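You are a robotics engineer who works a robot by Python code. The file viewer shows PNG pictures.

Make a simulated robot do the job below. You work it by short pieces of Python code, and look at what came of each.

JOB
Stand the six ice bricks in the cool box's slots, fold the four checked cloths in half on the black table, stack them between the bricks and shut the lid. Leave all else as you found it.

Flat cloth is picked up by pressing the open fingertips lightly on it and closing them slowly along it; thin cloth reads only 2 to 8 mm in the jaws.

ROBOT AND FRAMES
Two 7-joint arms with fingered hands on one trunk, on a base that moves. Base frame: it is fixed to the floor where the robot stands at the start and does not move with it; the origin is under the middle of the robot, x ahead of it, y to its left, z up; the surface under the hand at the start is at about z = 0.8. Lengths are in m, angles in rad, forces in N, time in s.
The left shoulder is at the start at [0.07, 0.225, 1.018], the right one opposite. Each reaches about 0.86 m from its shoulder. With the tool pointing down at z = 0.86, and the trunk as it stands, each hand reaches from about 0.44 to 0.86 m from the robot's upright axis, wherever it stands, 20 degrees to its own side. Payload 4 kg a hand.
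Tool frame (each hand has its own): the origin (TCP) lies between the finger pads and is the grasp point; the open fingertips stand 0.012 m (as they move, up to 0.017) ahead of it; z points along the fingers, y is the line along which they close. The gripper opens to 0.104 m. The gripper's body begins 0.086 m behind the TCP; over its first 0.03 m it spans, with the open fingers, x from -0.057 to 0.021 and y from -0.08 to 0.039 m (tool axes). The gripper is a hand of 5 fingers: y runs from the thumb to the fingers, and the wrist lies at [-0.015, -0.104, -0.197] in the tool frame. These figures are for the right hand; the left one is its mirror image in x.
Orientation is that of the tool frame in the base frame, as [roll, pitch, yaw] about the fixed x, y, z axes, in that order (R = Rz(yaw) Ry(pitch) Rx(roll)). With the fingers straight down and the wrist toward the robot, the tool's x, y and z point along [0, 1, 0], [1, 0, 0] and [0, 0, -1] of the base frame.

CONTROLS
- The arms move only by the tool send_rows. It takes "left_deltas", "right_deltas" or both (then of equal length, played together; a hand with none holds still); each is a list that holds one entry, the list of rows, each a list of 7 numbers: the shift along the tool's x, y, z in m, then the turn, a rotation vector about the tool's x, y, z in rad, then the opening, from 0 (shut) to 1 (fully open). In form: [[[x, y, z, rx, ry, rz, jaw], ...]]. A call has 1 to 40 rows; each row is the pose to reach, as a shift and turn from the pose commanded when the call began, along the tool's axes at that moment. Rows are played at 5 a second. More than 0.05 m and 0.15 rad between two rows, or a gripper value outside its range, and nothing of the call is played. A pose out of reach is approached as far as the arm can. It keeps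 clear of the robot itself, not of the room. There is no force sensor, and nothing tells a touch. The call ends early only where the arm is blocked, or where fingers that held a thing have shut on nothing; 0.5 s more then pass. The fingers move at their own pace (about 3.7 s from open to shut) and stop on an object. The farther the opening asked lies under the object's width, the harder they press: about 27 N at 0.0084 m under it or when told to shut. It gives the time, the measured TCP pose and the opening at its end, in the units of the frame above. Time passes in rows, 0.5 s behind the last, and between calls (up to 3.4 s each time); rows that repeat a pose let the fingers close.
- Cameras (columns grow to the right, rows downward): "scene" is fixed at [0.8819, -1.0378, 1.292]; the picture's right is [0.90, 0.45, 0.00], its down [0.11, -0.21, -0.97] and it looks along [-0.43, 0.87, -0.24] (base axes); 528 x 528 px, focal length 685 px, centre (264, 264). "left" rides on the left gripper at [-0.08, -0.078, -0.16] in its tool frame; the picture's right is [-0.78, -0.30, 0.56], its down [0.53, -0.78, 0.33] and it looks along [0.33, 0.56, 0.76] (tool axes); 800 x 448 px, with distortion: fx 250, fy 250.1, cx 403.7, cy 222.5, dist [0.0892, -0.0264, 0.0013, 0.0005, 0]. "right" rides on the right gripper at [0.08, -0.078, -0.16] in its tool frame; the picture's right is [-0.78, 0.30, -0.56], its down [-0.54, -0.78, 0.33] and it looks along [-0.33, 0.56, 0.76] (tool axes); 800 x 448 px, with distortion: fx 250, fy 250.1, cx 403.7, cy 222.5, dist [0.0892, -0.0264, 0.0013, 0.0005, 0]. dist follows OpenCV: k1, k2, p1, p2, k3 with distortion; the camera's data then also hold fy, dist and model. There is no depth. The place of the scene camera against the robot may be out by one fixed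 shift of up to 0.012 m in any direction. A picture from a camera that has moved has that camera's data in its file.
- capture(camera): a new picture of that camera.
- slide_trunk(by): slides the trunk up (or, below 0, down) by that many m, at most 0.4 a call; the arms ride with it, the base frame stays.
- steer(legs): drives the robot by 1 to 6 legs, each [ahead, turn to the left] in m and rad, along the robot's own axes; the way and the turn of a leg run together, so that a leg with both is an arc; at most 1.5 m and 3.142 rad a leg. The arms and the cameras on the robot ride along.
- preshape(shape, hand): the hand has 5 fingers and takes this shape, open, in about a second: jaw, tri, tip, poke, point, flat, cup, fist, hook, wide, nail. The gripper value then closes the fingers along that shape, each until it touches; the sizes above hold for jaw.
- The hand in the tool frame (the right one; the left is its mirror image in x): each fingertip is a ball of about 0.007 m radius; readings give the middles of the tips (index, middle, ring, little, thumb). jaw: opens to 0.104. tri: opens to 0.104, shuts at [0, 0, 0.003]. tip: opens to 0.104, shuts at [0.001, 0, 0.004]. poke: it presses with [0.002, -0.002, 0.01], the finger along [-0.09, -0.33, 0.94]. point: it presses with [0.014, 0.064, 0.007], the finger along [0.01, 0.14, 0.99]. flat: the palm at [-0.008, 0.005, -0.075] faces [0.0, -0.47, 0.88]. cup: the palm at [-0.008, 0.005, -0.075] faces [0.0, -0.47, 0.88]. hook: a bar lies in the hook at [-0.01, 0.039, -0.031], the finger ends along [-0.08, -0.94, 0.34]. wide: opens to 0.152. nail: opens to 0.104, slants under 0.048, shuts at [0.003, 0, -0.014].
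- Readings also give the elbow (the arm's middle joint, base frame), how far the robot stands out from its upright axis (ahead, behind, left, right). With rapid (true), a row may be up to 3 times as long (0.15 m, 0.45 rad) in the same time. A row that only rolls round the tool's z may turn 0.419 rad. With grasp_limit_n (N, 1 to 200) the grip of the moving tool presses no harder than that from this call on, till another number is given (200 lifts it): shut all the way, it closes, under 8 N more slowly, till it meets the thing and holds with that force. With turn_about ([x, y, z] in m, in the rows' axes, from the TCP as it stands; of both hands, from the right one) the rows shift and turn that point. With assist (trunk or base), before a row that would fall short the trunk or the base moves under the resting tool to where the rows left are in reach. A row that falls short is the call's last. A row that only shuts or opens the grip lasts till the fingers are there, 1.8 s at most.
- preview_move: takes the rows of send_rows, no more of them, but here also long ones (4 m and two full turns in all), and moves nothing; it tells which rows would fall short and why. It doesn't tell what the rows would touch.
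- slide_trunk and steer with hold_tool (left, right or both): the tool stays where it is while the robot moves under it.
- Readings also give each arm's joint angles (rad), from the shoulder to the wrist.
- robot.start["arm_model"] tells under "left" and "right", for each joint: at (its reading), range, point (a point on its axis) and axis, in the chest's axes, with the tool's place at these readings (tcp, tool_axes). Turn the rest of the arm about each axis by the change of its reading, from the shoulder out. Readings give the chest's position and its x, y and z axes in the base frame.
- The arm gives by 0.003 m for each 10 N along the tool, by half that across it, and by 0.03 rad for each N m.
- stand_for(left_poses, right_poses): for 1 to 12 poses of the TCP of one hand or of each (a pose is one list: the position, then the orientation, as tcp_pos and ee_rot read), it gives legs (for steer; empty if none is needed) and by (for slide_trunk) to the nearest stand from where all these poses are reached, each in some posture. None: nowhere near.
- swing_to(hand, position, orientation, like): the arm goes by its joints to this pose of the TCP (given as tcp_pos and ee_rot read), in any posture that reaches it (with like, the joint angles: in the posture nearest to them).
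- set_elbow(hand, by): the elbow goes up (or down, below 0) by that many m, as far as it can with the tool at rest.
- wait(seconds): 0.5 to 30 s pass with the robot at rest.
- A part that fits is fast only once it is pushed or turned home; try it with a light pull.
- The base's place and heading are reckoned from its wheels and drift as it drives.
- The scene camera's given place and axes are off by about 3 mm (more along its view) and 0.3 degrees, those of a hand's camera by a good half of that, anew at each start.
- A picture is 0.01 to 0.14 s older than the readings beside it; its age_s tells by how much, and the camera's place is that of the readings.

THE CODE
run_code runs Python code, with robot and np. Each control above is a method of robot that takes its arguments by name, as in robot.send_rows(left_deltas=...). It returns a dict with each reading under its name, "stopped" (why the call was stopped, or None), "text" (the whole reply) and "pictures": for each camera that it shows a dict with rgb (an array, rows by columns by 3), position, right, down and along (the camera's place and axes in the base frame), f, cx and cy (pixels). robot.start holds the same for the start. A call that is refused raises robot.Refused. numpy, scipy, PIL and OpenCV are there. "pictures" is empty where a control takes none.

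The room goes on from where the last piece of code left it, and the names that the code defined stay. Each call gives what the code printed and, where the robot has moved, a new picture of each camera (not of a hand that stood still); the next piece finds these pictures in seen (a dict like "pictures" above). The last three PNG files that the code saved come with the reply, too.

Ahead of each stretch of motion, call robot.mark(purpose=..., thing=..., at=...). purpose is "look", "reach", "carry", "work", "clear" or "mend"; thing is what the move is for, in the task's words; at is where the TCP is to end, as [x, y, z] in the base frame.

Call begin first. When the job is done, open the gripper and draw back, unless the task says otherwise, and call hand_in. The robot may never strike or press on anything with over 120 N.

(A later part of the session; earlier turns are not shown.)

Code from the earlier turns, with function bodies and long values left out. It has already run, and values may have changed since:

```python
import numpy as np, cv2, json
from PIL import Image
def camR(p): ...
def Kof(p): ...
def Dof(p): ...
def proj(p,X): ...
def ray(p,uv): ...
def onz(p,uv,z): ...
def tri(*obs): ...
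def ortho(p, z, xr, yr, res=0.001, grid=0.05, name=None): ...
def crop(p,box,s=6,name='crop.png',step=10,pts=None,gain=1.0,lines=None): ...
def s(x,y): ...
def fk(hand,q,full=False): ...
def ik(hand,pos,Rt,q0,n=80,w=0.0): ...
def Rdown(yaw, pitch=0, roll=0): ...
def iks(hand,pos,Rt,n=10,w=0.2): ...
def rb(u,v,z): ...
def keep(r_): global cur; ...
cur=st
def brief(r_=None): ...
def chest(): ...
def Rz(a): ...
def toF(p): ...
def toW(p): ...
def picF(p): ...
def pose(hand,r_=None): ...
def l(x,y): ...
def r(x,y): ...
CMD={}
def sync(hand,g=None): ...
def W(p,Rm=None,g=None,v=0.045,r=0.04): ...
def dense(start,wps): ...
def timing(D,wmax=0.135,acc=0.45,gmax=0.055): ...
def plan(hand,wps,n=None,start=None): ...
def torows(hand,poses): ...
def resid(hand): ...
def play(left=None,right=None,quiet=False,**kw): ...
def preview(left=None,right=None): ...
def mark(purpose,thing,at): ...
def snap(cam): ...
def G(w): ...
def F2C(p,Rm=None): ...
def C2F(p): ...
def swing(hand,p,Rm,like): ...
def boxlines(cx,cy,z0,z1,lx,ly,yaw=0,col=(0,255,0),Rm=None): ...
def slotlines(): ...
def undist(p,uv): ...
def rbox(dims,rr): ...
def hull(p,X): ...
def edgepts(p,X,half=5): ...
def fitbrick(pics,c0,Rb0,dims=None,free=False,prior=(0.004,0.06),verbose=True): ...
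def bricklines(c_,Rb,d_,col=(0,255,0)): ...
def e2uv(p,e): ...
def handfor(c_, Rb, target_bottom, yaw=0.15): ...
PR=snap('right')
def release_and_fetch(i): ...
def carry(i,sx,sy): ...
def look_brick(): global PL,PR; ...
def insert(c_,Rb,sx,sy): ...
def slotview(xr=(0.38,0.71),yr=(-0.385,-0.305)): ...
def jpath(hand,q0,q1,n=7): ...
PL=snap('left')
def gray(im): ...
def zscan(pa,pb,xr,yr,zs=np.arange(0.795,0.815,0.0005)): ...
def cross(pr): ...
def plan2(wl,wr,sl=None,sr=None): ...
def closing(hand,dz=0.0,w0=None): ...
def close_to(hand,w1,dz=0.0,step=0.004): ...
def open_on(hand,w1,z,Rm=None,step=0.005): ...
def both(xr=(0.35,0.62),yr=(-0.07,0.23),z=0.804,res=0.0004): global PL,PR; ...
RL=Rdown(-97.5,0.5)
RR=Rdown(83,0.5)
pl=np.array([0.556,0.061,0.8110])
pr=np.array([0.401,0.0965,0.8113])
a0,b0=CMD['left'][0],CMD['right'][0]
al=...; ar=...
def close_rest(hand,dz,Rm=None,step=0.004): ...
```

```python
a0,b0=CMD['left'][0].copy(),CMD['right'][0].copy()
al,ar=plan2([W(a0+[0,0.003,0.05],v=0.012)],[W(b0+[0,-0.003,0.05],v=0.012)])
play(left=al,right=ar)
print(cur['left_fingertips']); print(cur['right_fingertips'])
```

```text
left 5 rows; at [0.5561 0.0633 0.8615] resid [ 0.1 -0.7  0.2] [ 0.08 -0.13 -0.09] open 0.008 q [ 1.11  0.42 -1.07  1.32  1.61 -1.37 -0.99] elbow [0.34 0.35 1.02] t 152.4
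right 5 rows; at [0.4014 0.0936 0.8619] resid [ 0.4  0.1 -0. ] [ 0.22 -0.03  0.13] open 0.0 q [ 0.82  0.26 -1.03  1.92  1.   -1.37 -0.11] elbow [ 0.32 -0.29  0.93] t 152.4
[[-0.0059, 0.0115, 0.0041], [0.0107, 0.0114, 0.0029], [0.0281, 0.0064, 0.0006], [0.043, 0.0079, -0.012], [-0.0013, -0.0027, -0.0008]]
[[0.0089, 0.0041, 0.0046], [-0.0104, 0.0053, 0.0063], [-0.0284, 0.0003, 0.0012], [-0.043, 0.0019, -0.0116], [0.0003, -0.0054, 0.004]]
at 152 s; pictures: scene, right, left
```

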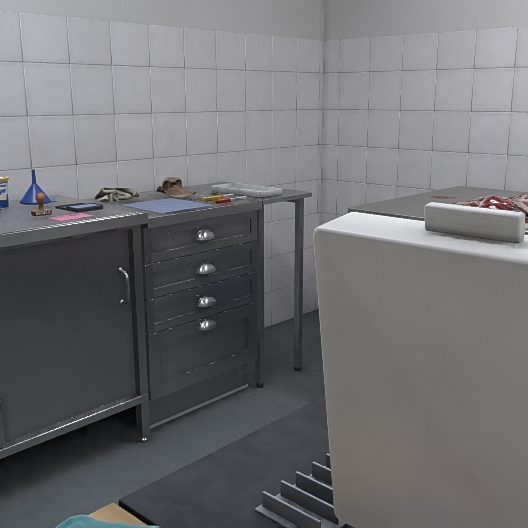

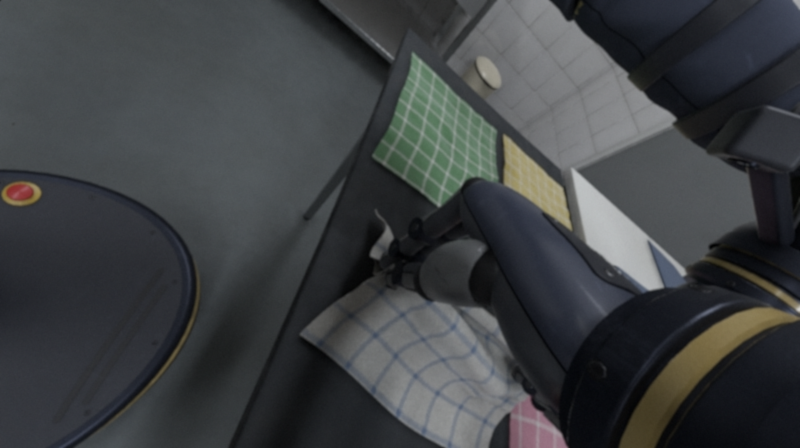

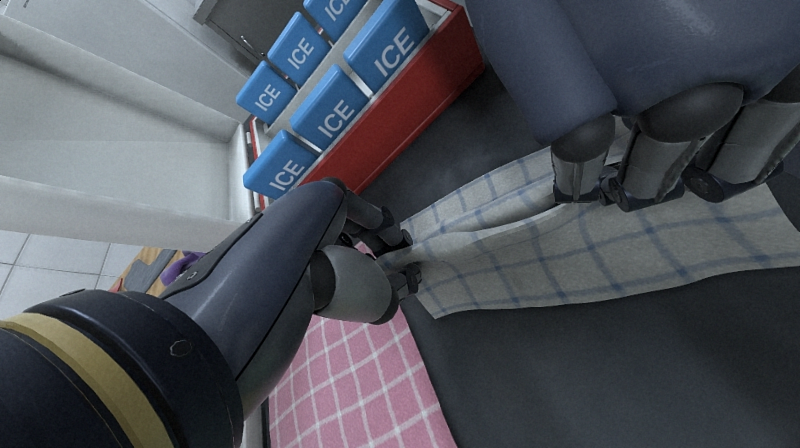

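```python
RL=Rdown(-90); RR=Rdown(90)
al,ar=plan2([W([0.558,0.085,0.905],Rdown(-92),v=0.018),W([0.560,0.115,0.93],RL,v=0.018)],[W([0.400,0.097,0.905],Rdown(88),v=0.018),W([0.400,0.115,0.93],RR,v=0.018)])
play(left=al,right=ar)
PL=snap('left'); PR=snap('right')
a=crop(PL,(330,130,730,380),3,'cl.png',20,gain=1.4); b=crop(PR,(280,180,600,448),3.5,'cr.png',20,gain=1.4)
```

```text
left 6 rows; at [0.5597 0.1148 0.9299] resid [-0.3 -0.2 -0.1] [-0.09  0.11 -0.19] open 0.0056 q [ 1.18  0.56 -1.    1.42  1.68 -1.43 -0.85] elbow [0.33 0.39 1.05] t 154.1
right 6 rows; at [0.4002 0.1149 0.9299] resid [ 0.2 -0.1 -0.1] [ 0.09 -0.11 -0.17] open 0.0 q [ 0.97  0.16 -0.99  1.87  1.15 -1.49 -0.14] elbow [ 0.35 -0.25  0.97] t 154.1
at 154 s; pictures: scene, right, left, cl.png, cr.png
```

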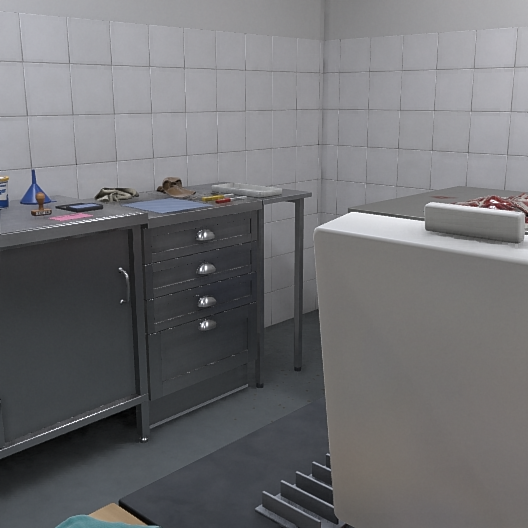

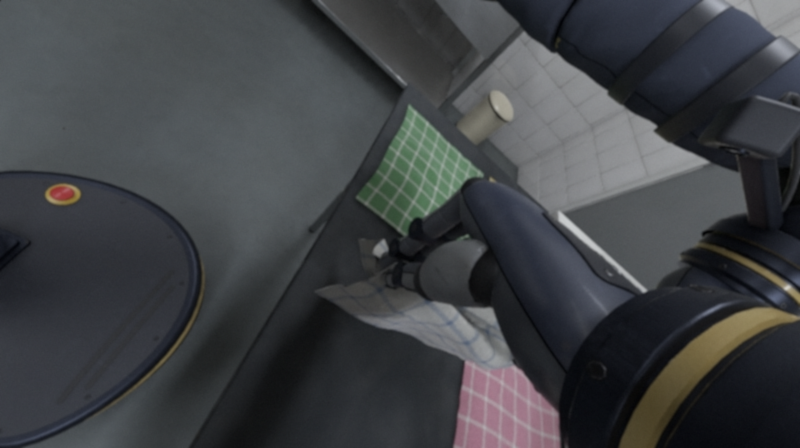

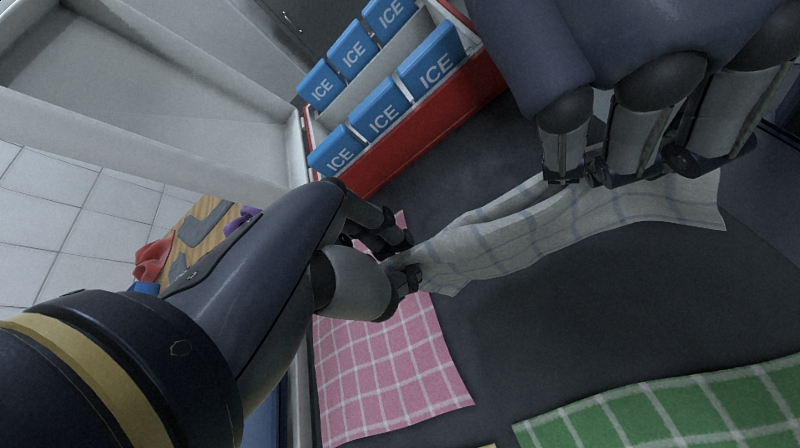

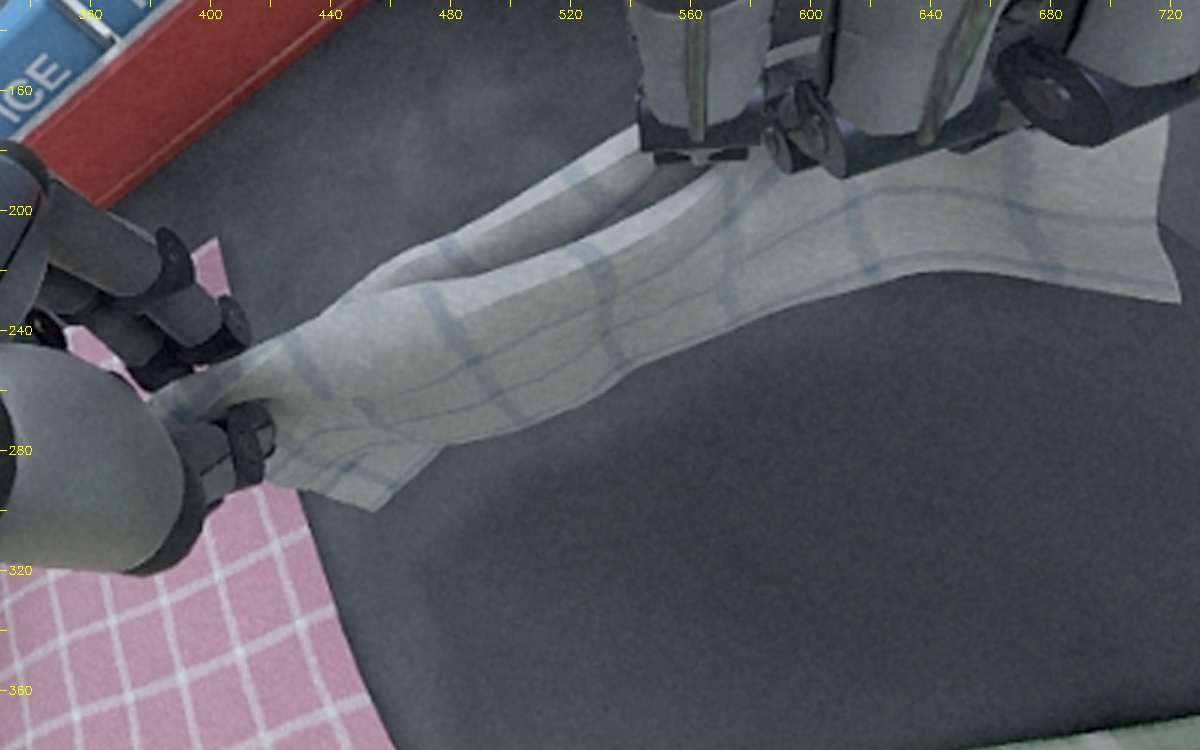

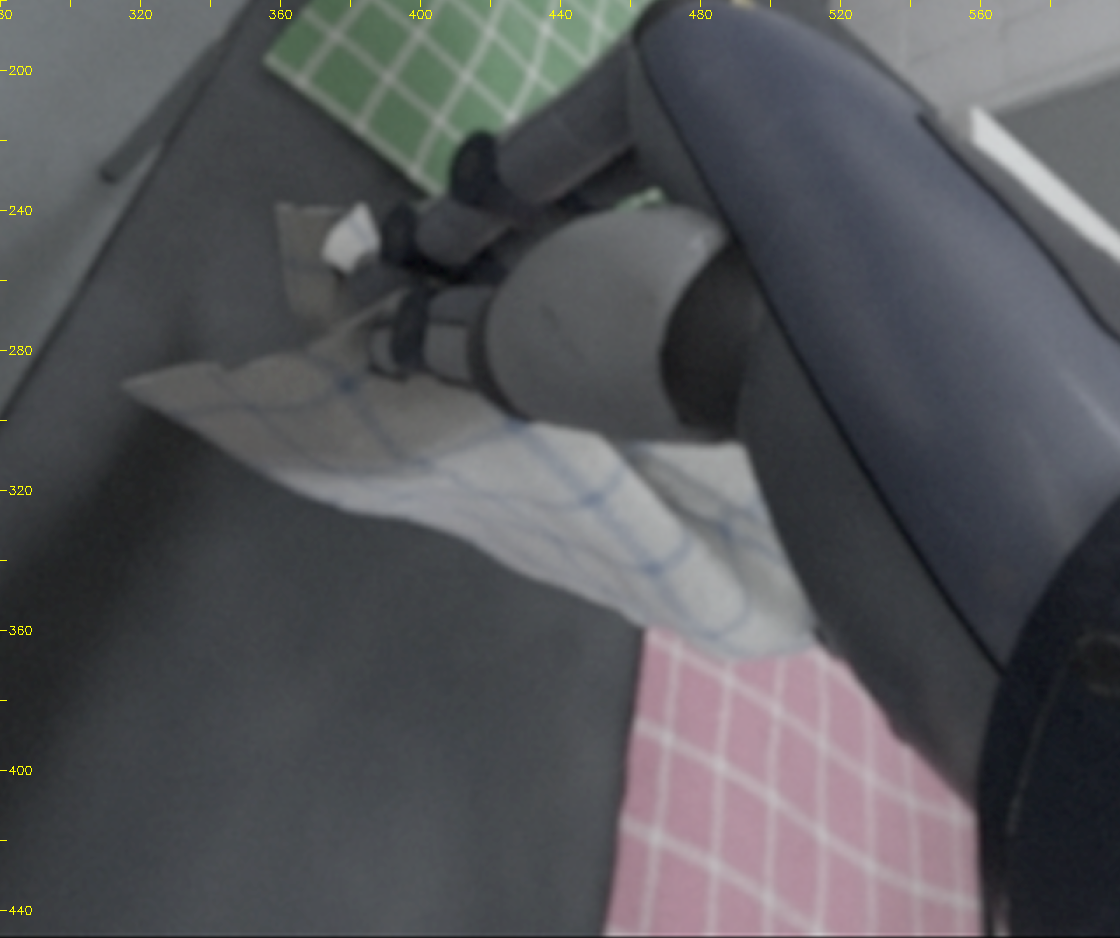

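```python
al,ar=plan2([W([0.560,0.10,0.905],v=0.014,r=0.02),W([0.560,0.02,0.835],v=0.014,r=0.015),W([0.560,0.0,0.824],v=0.012)],[W([0.400,0.10,0.905],v=0.014,r=0.02),W([0.400,0.02,0.835],v=0.014,r=0.015),W([0.400,0.0,0.824],v=0.012)])
play(left=al,right=ar)
both(yr=(-0.10,0.20),z=0.808)
```

```text
left 12 rows; at [ 0.5597 -0.0006  0.8238] resid [-0.3 -0.6 -0.2] [ 0.02  0.11 -0.31] open 0.0056 q [ 1.07  0.3  -1.13  1.26  1.5  -1.21 -0.84] elbow [0.35 0.31 1.  ] t 157.8
right 12 rows; at [ 0.3999 -0.0001  0.8243] resid [-0.1 -0.1  0.3] [ 0.21 -0.11 -0.17] open 0.0 q [ 0.71  0.52 -0.96  2.    1.18 -1.3  -0.41] elbow [ 0.28 -0.37  0.93] t 157.8
at 158 s; pictures: scene, right, left, o.png
```

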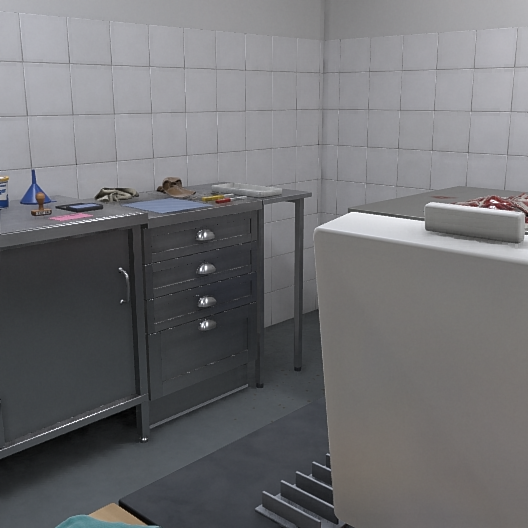

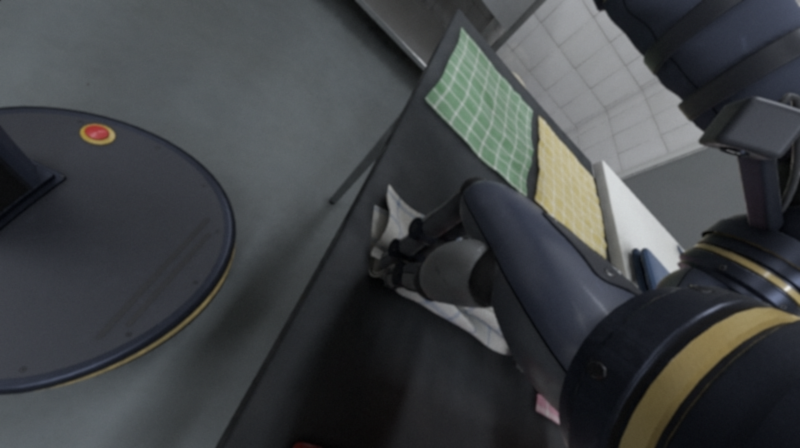

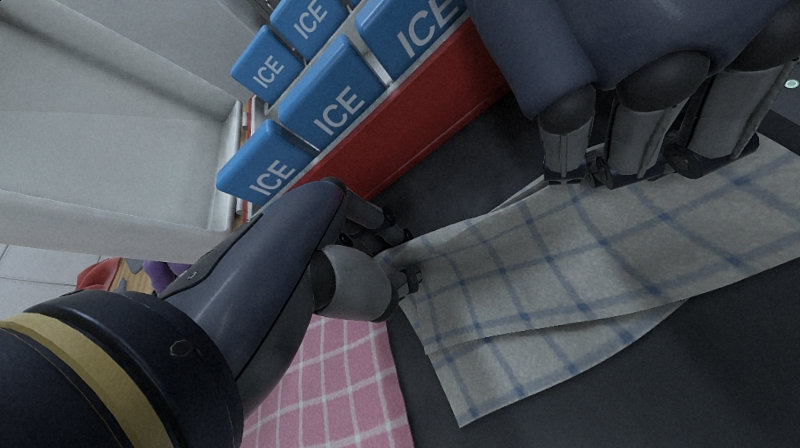

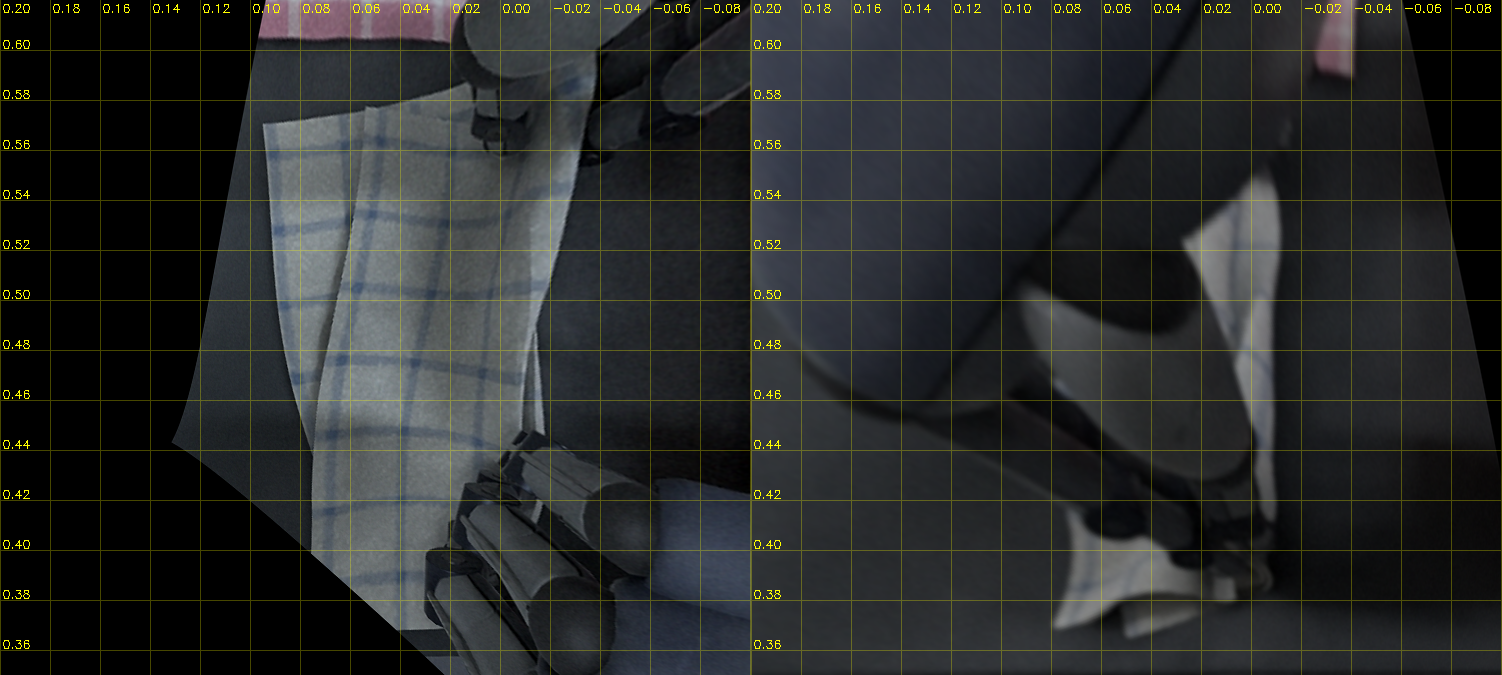

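```python
mark('mend','white checked cloth',[0.40,0.0,0.85])
b0=CMD['right'][0].copy()
ps=open_on('right',0.045,0.825)
ps+=plan('right',[W(b0+[0,0,0.03],v=0.015)],start=ps[-1])
play(right=ps)
both(yr=(-0.10,0.20),z=0.808)
a=crop(PL,(330,100,800,440),2.8,'cl.png',20,gain=1.5); b=crop(PR,(280,180,560,400),4.5,'cr.png',20,gain=1.5)
```

```text
right 12 rows; at [ 0.4003 -0.0002  0.8538] resid [ 0.3 -0.2 -0.2] [ 0.09 -0.11 -0.17] open 0.044 q [ 0.76  0.52 -0.94  2.03  1.21 -1.36 -0.36] elbow [ 0.29 -0.37  0.94] t 163.2
at 163 s; pictures: scene, right, o.png, cl.png, cr.png
```

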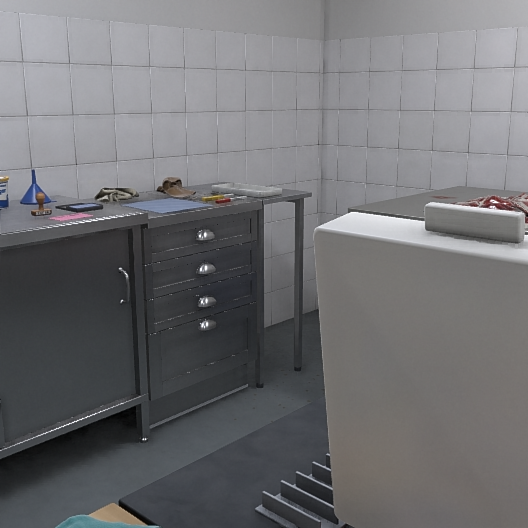

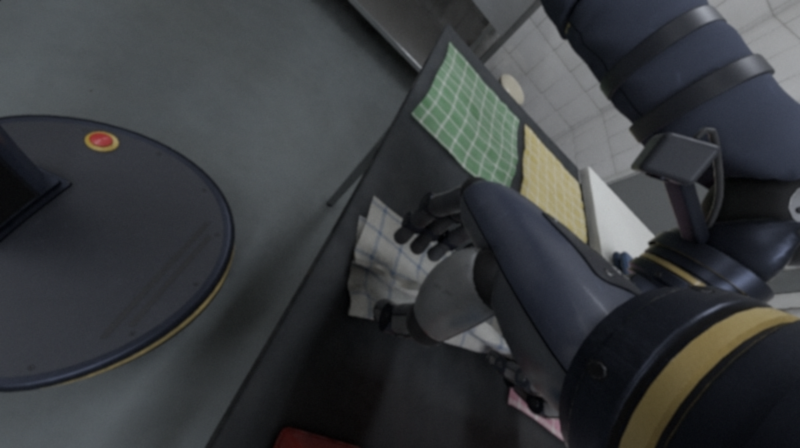

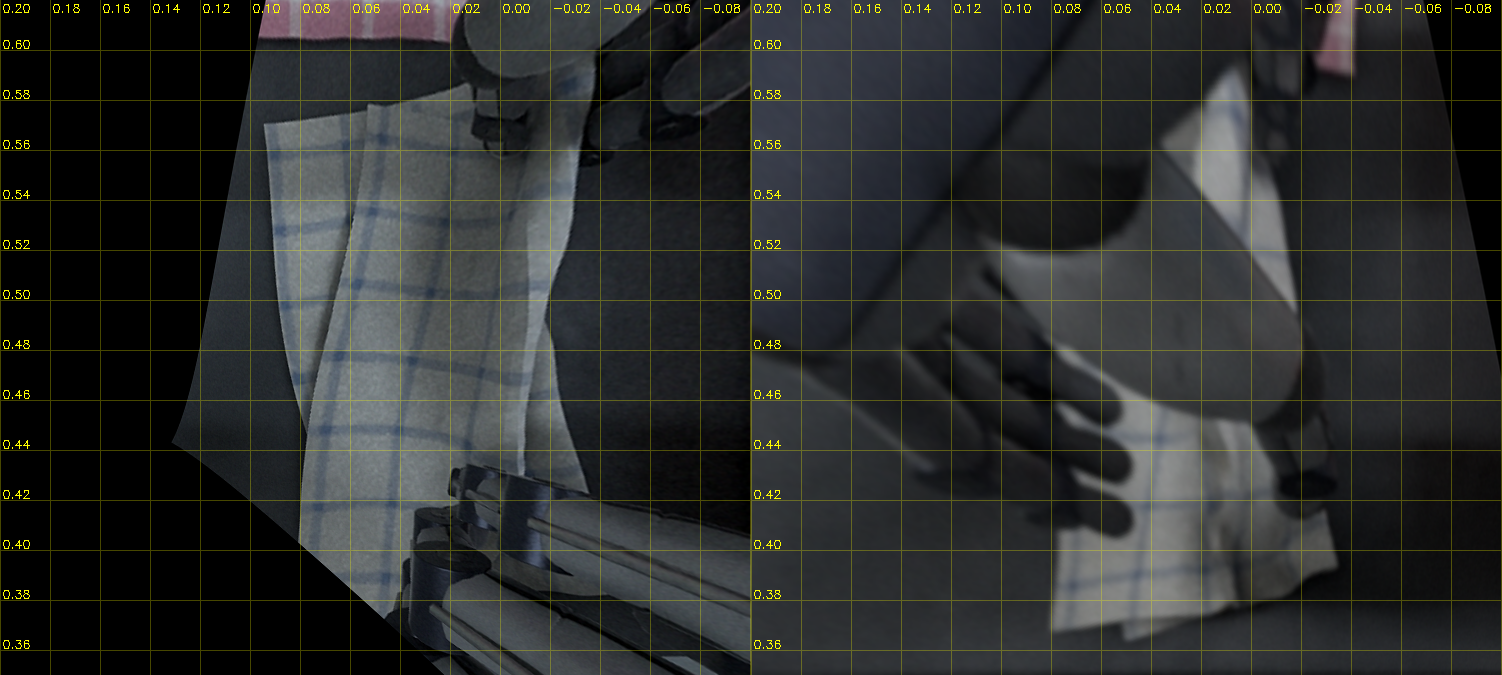

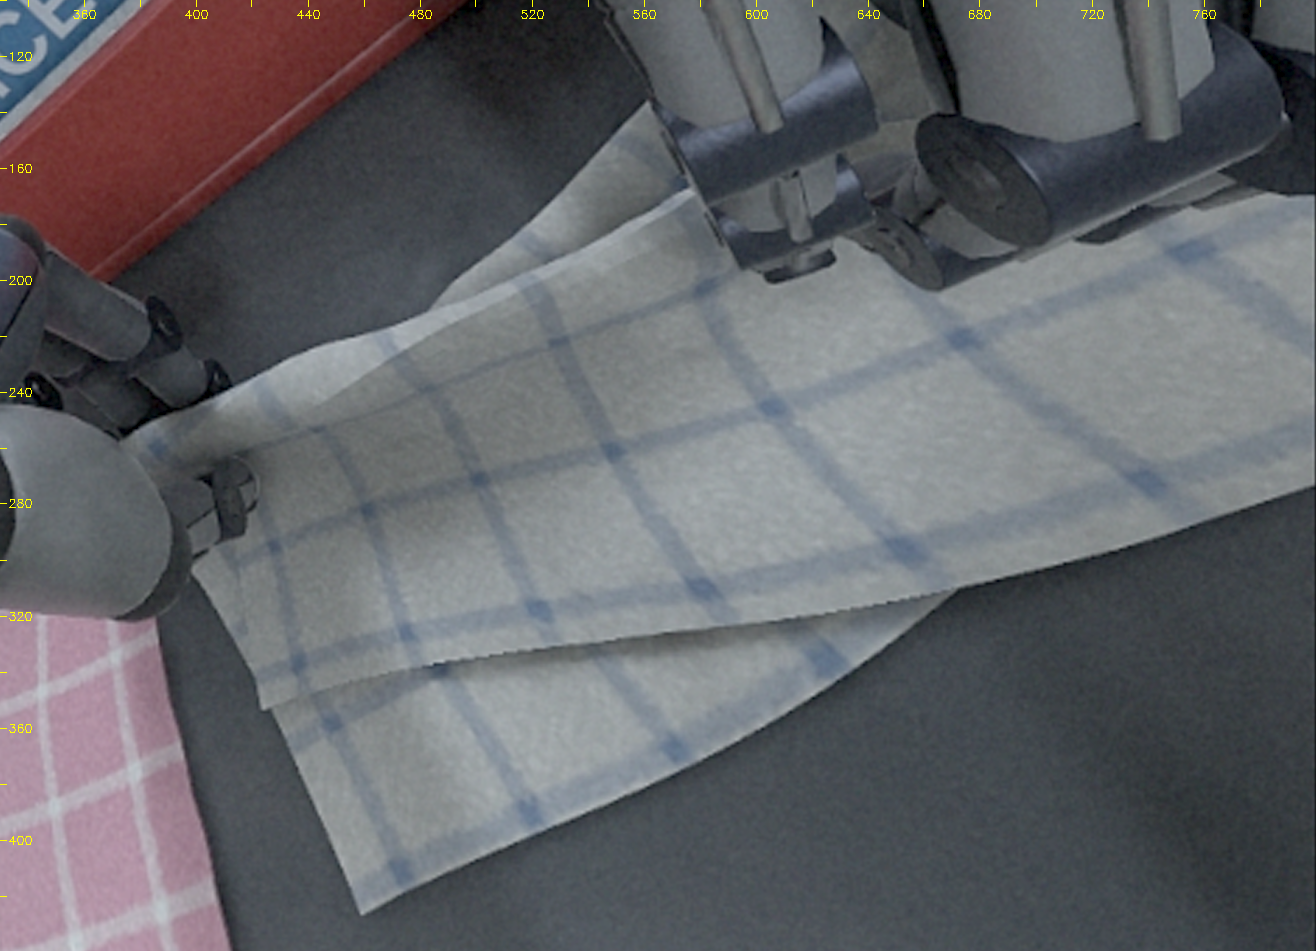

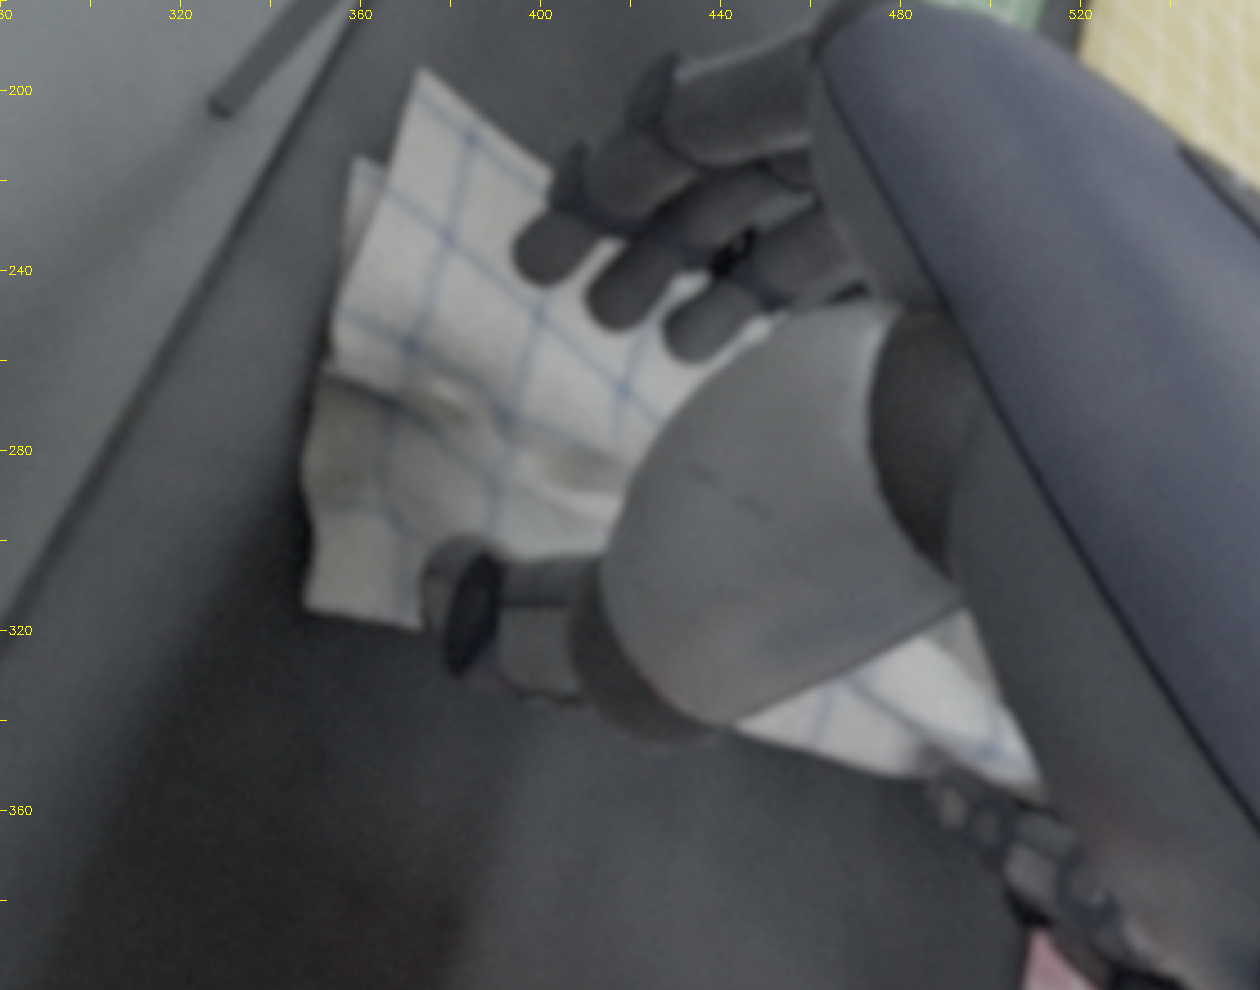

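```python
a0=CMD['left'][0].copy()
ps=plan('left',[W([a0[0]-0.002,a0[1],0.8155],Rdown(-90,1.5),v=0.006)])
CM=CMD['left']; CMD['left']=list(ps[-1]); ps+=open_on('left',0.075,0.8150); CMD['left']=CM
play(left=ps)
print(cur['left_fingertips'])
both(yr=(-0.10,0.20),z=0.808)
a=crop(PL,(330,100,800,440),2.8,'cl.png',20,gain=1.5)
```

```text
left 16 rows; at [0.5576 0.0001 0.8151] resid [-0.4  0.1  0.1] [-0.08 -0.17  0.21] open 0.0756 q [ 1.04  0.32 -1.12  1.27  1.5  -1.18 -0.85] elbow [0.34 0.32 0.99] t 169.4
[[-0.0067, 0.0442, 0.0039], [0.0109, 0.0436, 0.0042], [0.0275, 0.0444, -0.001], [0.0424, 0.0437, -0.0139], [0.0004, -0.0459, 0.0029]]
at 169 s; pictures: scene, left, o.png, cl.png
```

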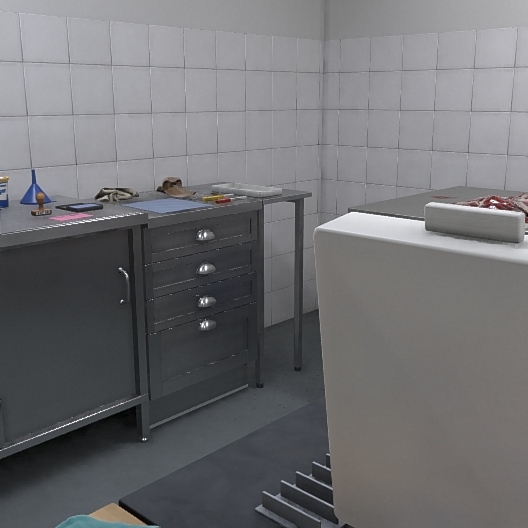

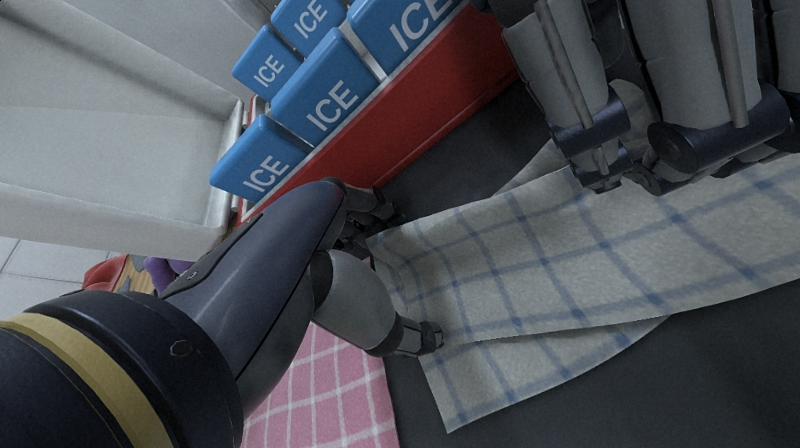

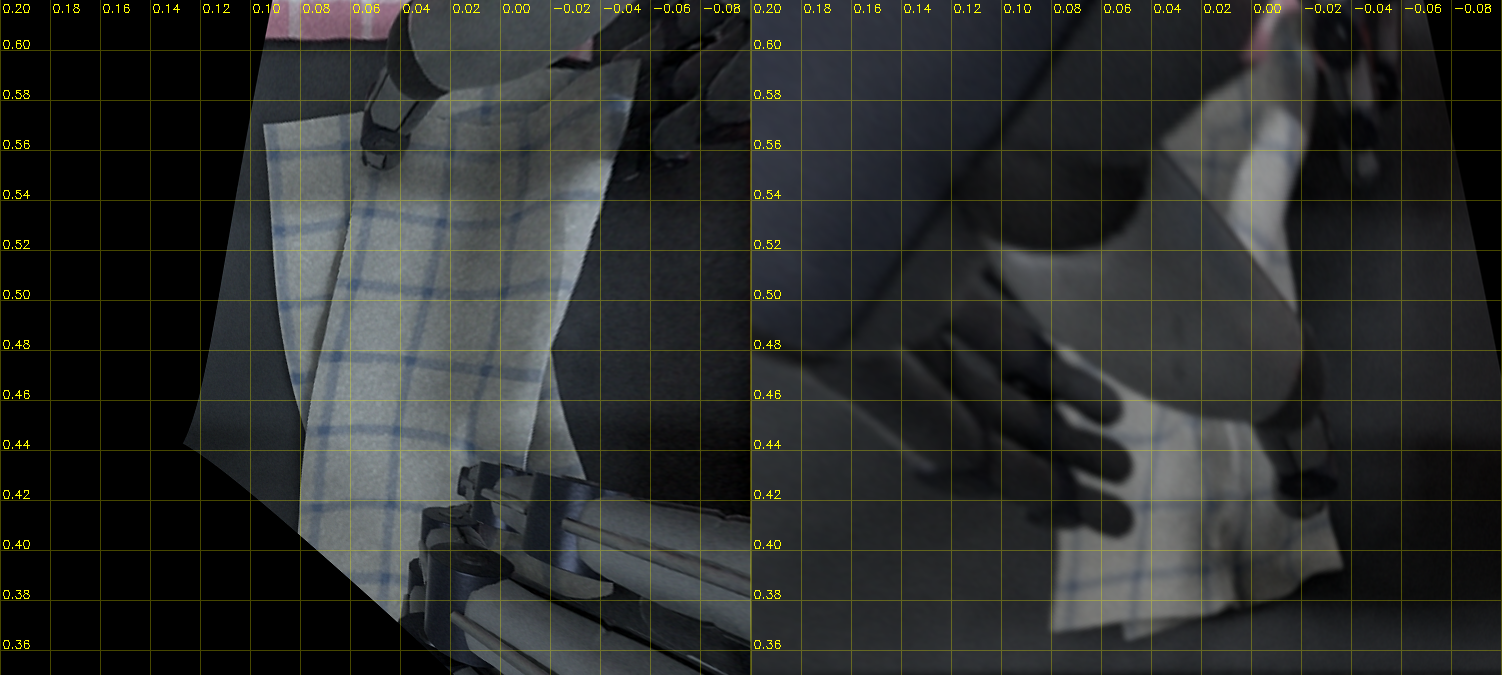

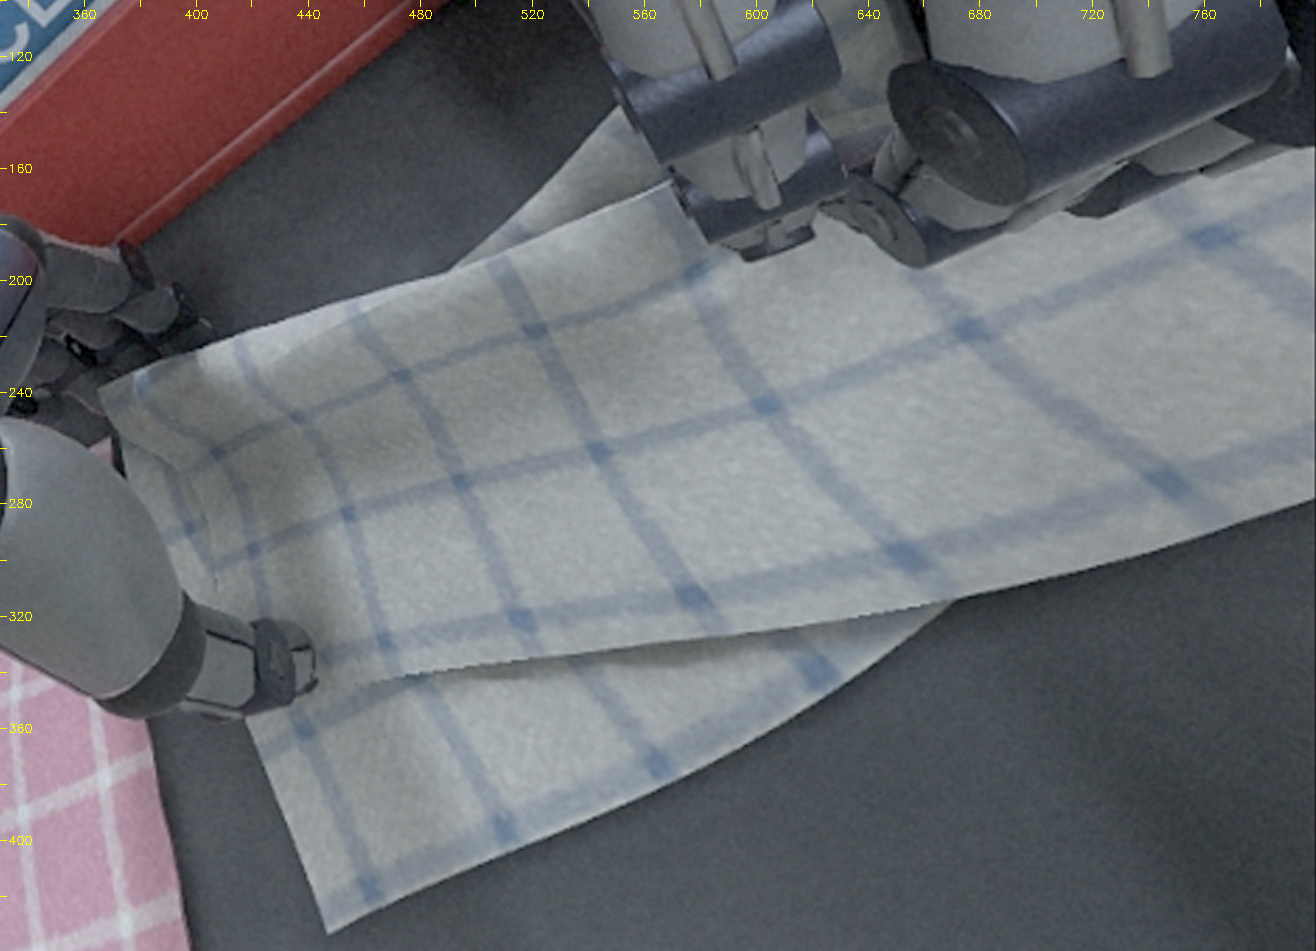

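```python
ps=plan('left',[W([0.553,-0.008,0.8150],v=0.01,r=0),W([0.553,-0.008,0.8118],v=0.004)])
play(left=ps)
ps=plan('left',[W([0.552,0.018,0.8118],g=1.0,v=0.006)])
play(left=ps)
print(cur['left_fingertips'])
both(yr=(-0.10,0.20),z=0.806)
```

```text
left 2 rows; at [ 0.5531 -0.0085  0.8131] resid [ 0.1 -0.5  1.3] [-0.08 -0.17  0.21] open 0.0756 q [ 1.03  0.3  -1.13  1.28  1.49 -1.17 -0.83] elbow [0.34 0.31 0.99] t 170.1
left 7 rows; at [0.5517 0.0178 0.8119] resid [-0.3 -0.2  0.1] [-0.02 -0.23  0.21] open 0.102 q [ 1.02  0.37 -1.11  1.32  1.5  -1.18 -0.86] elbow [0.33 0.33 0.99] t 171.9
[[-0.006, 0.058, 0.0032], [0.0115, 0.0588, 0.0042], [0.0277, 0.06, -0.0003], [0.0419, 0.0545, -0.0181], [-0.0002, -0.0607, 0.0012]]
at 172 s; pictures: scene, left, o.png
```

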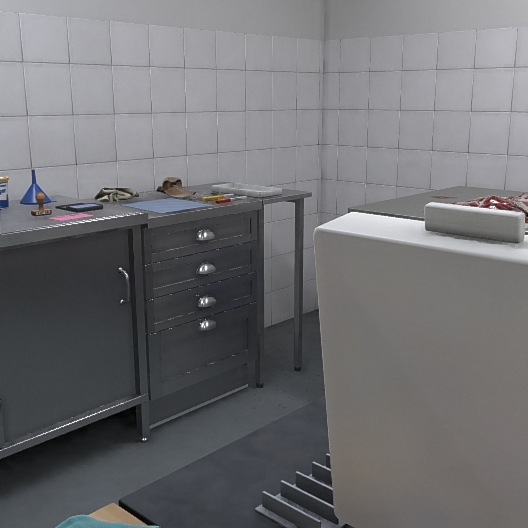

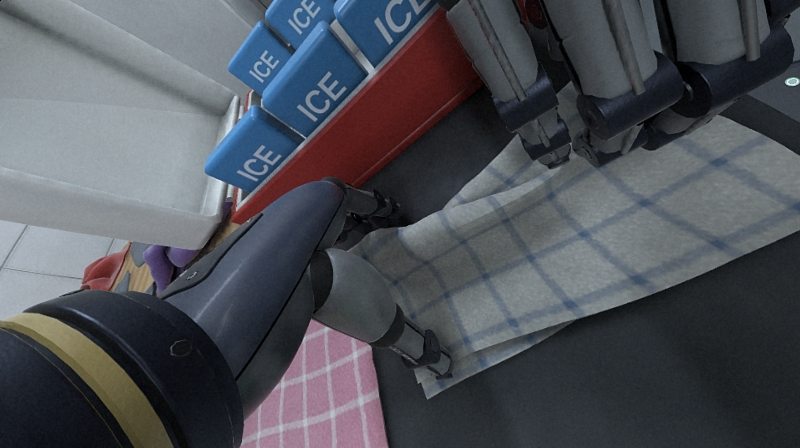

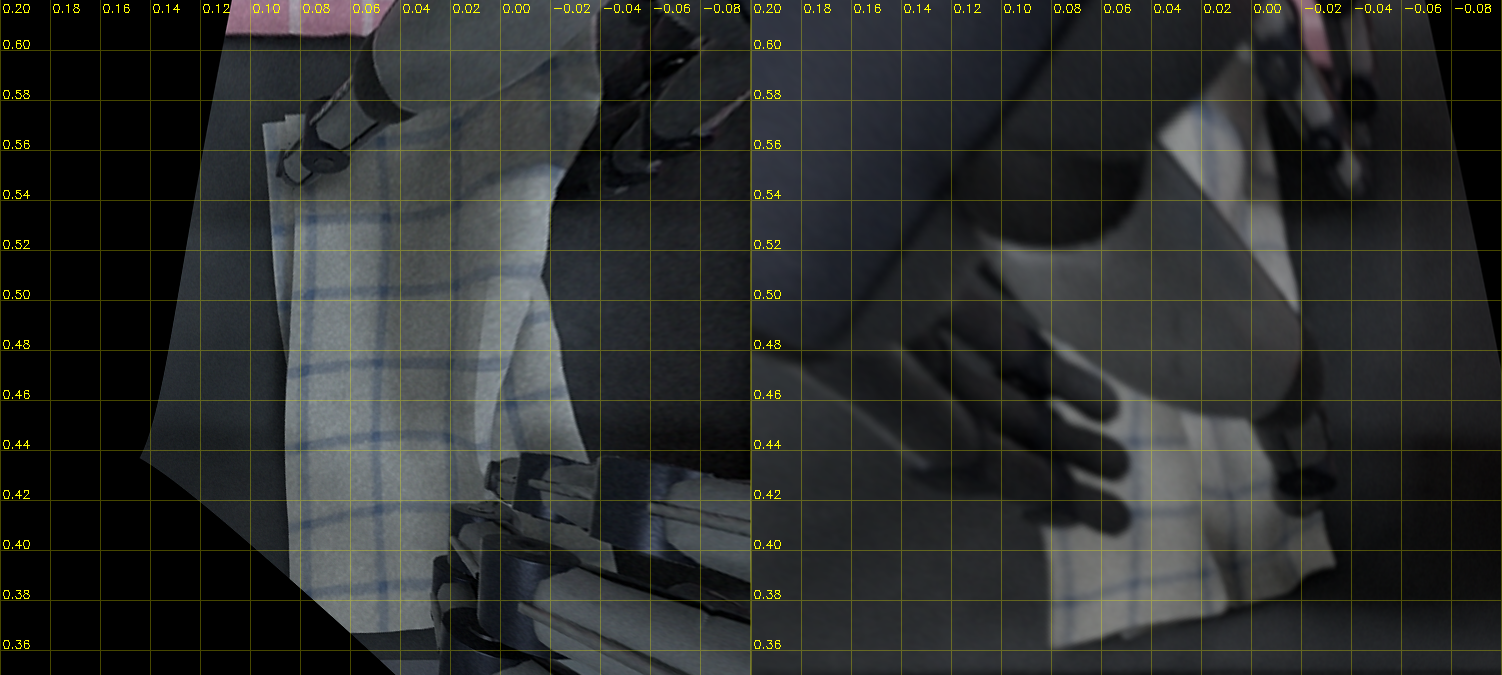

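```python
Rp=Rdown(90,4)
ps=plan('right',[W([0.408,0.014,0.835],Rp,G(0.028),v=0.015,r=0.005),W([0.408,0.014,0.8128],v=0.006)])
play(right=ps)
ps=plan('right',[W([0.408,0.012,0.8138],g=1.0,v=0.006)])
play(right=ps)
both(yr=(-0.10,0.20),z=0.806)
```

```text
right 8 rows; at [0.4081 0.0138 0.8144] resid [ 0.1 -0.2  1.6] [-0.3  -0.11 -0.23] open 0.0288 q [ 0.68  0.5  -0.96  1.94  1.18 -1.23 -0.47] elbow [ 0.27 -0.36  0.92] t 174.0
right 15 rows; at [0.4082 0.0115 0.8141] resid [ 0.2 -0.5  0.3] [-0.3  -0.11 -0.23] open 0.0916 q [ 0.68  0.51 -0.96  1.94  1.19 -1.23 -0.47] elbow [ 0.27 -0.37  0.92] t 187.9
at 188 s; pictures: scene, right, left, o.png
```

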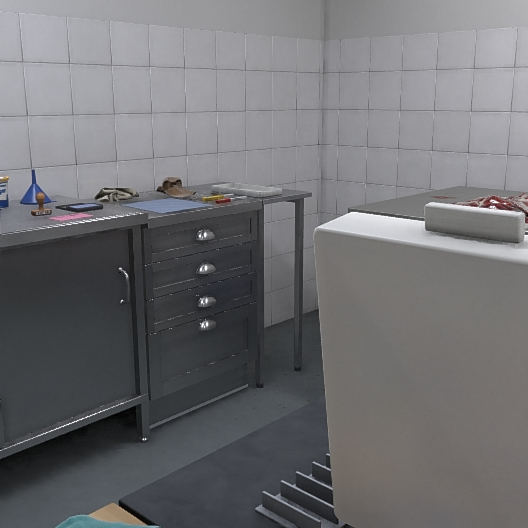

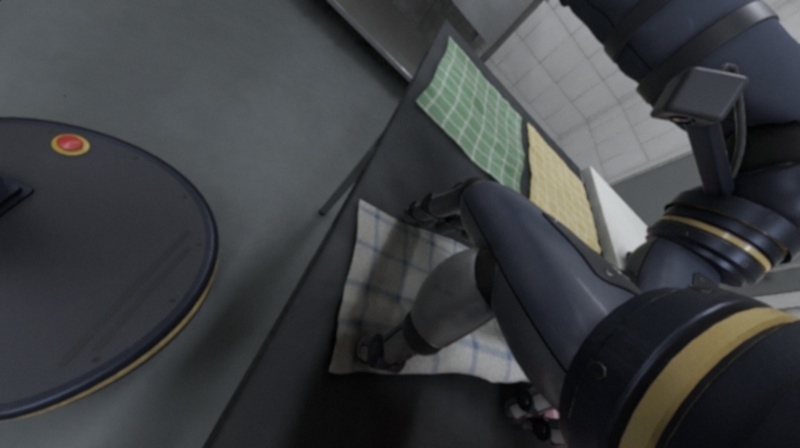

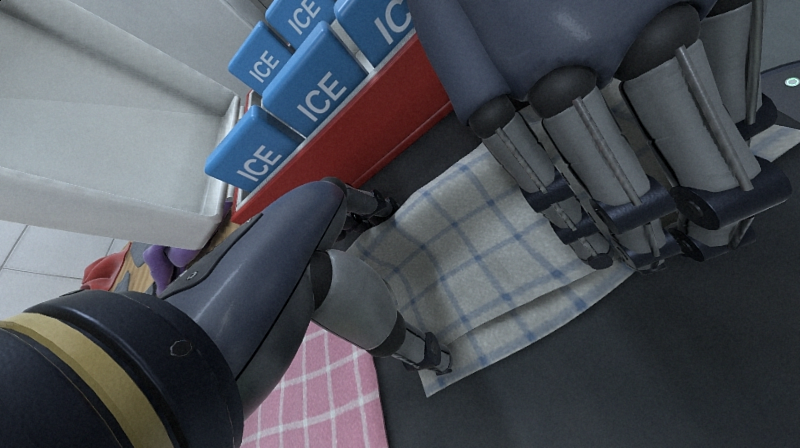

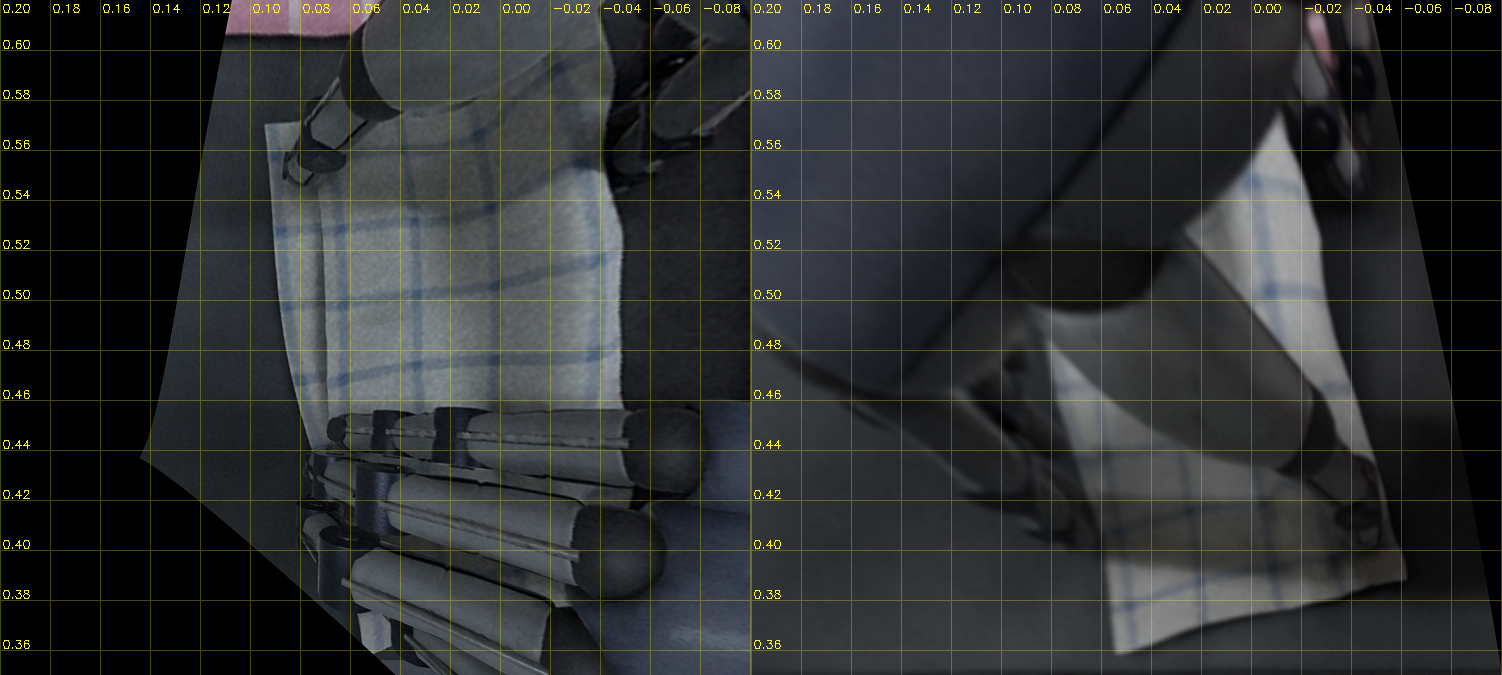

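```python
ps=plan('left',[W([0.552,0.016,0.819],v=0.01,r=0.003),W([0.551,-0.006,0.819],v=0.012,r=0.003),W([0.551,-0.006,0.8108],v=0.005,r=0),W([0.551,0.014,0.8108],v=0.006)])
play(left=ps)
mark('clear','white checked cloth',[0.45,0.05,0.93])
al,ar=plan2([W([0.551,0.016,0.85],v=0.025,r=0.02),W([0.56,0.10,0.95],Rdown(-90))],[W([0.408,0.012,0.85],v=0.025,r=0.02),W([0.40,0.06,0.95],Rdown(90))])
play(left=al,right=ar)
both(xr=(0.33,0.85),yr=(-0.10,0.52),z=0.805,res=0.0007)
```

```text
left 8 rows; at [0.5507 0.0135 0.8118] resid [-0.3 -0.5  1. ] [ 0.09 -0.23  0.21] open 0.0972 q [ 1.03  0.36 -1.13  1.32  1.51 -1.17 -0.85] elbow [0.34 0.33 0.99] t 192.1
left 7 rows; at [0.5603 0.0999 0.9504] resid [ 0.3 -0.1  0.4] [ 0.09 -0.11 -0.08] open 0.0992 q [ 1.23  0.54 -1.02  1.42  1.68 -1.44 -0.8 ] elbow [0.34 0.39 1.06] t 194.1
right 7 rows; at [0.3999 0.0604 0.9502] resid [-0.1  0.4  0.2] [ 0.09  0.23 -0.23] open 0.0984 q [ 1.    0.3  -0.92  1.98  1.27 -1.52 -0.14] elbow [ 0.35 -0.3   0.98] t 194.1
at 194 s; pictures: scene, right, left, o.png
```

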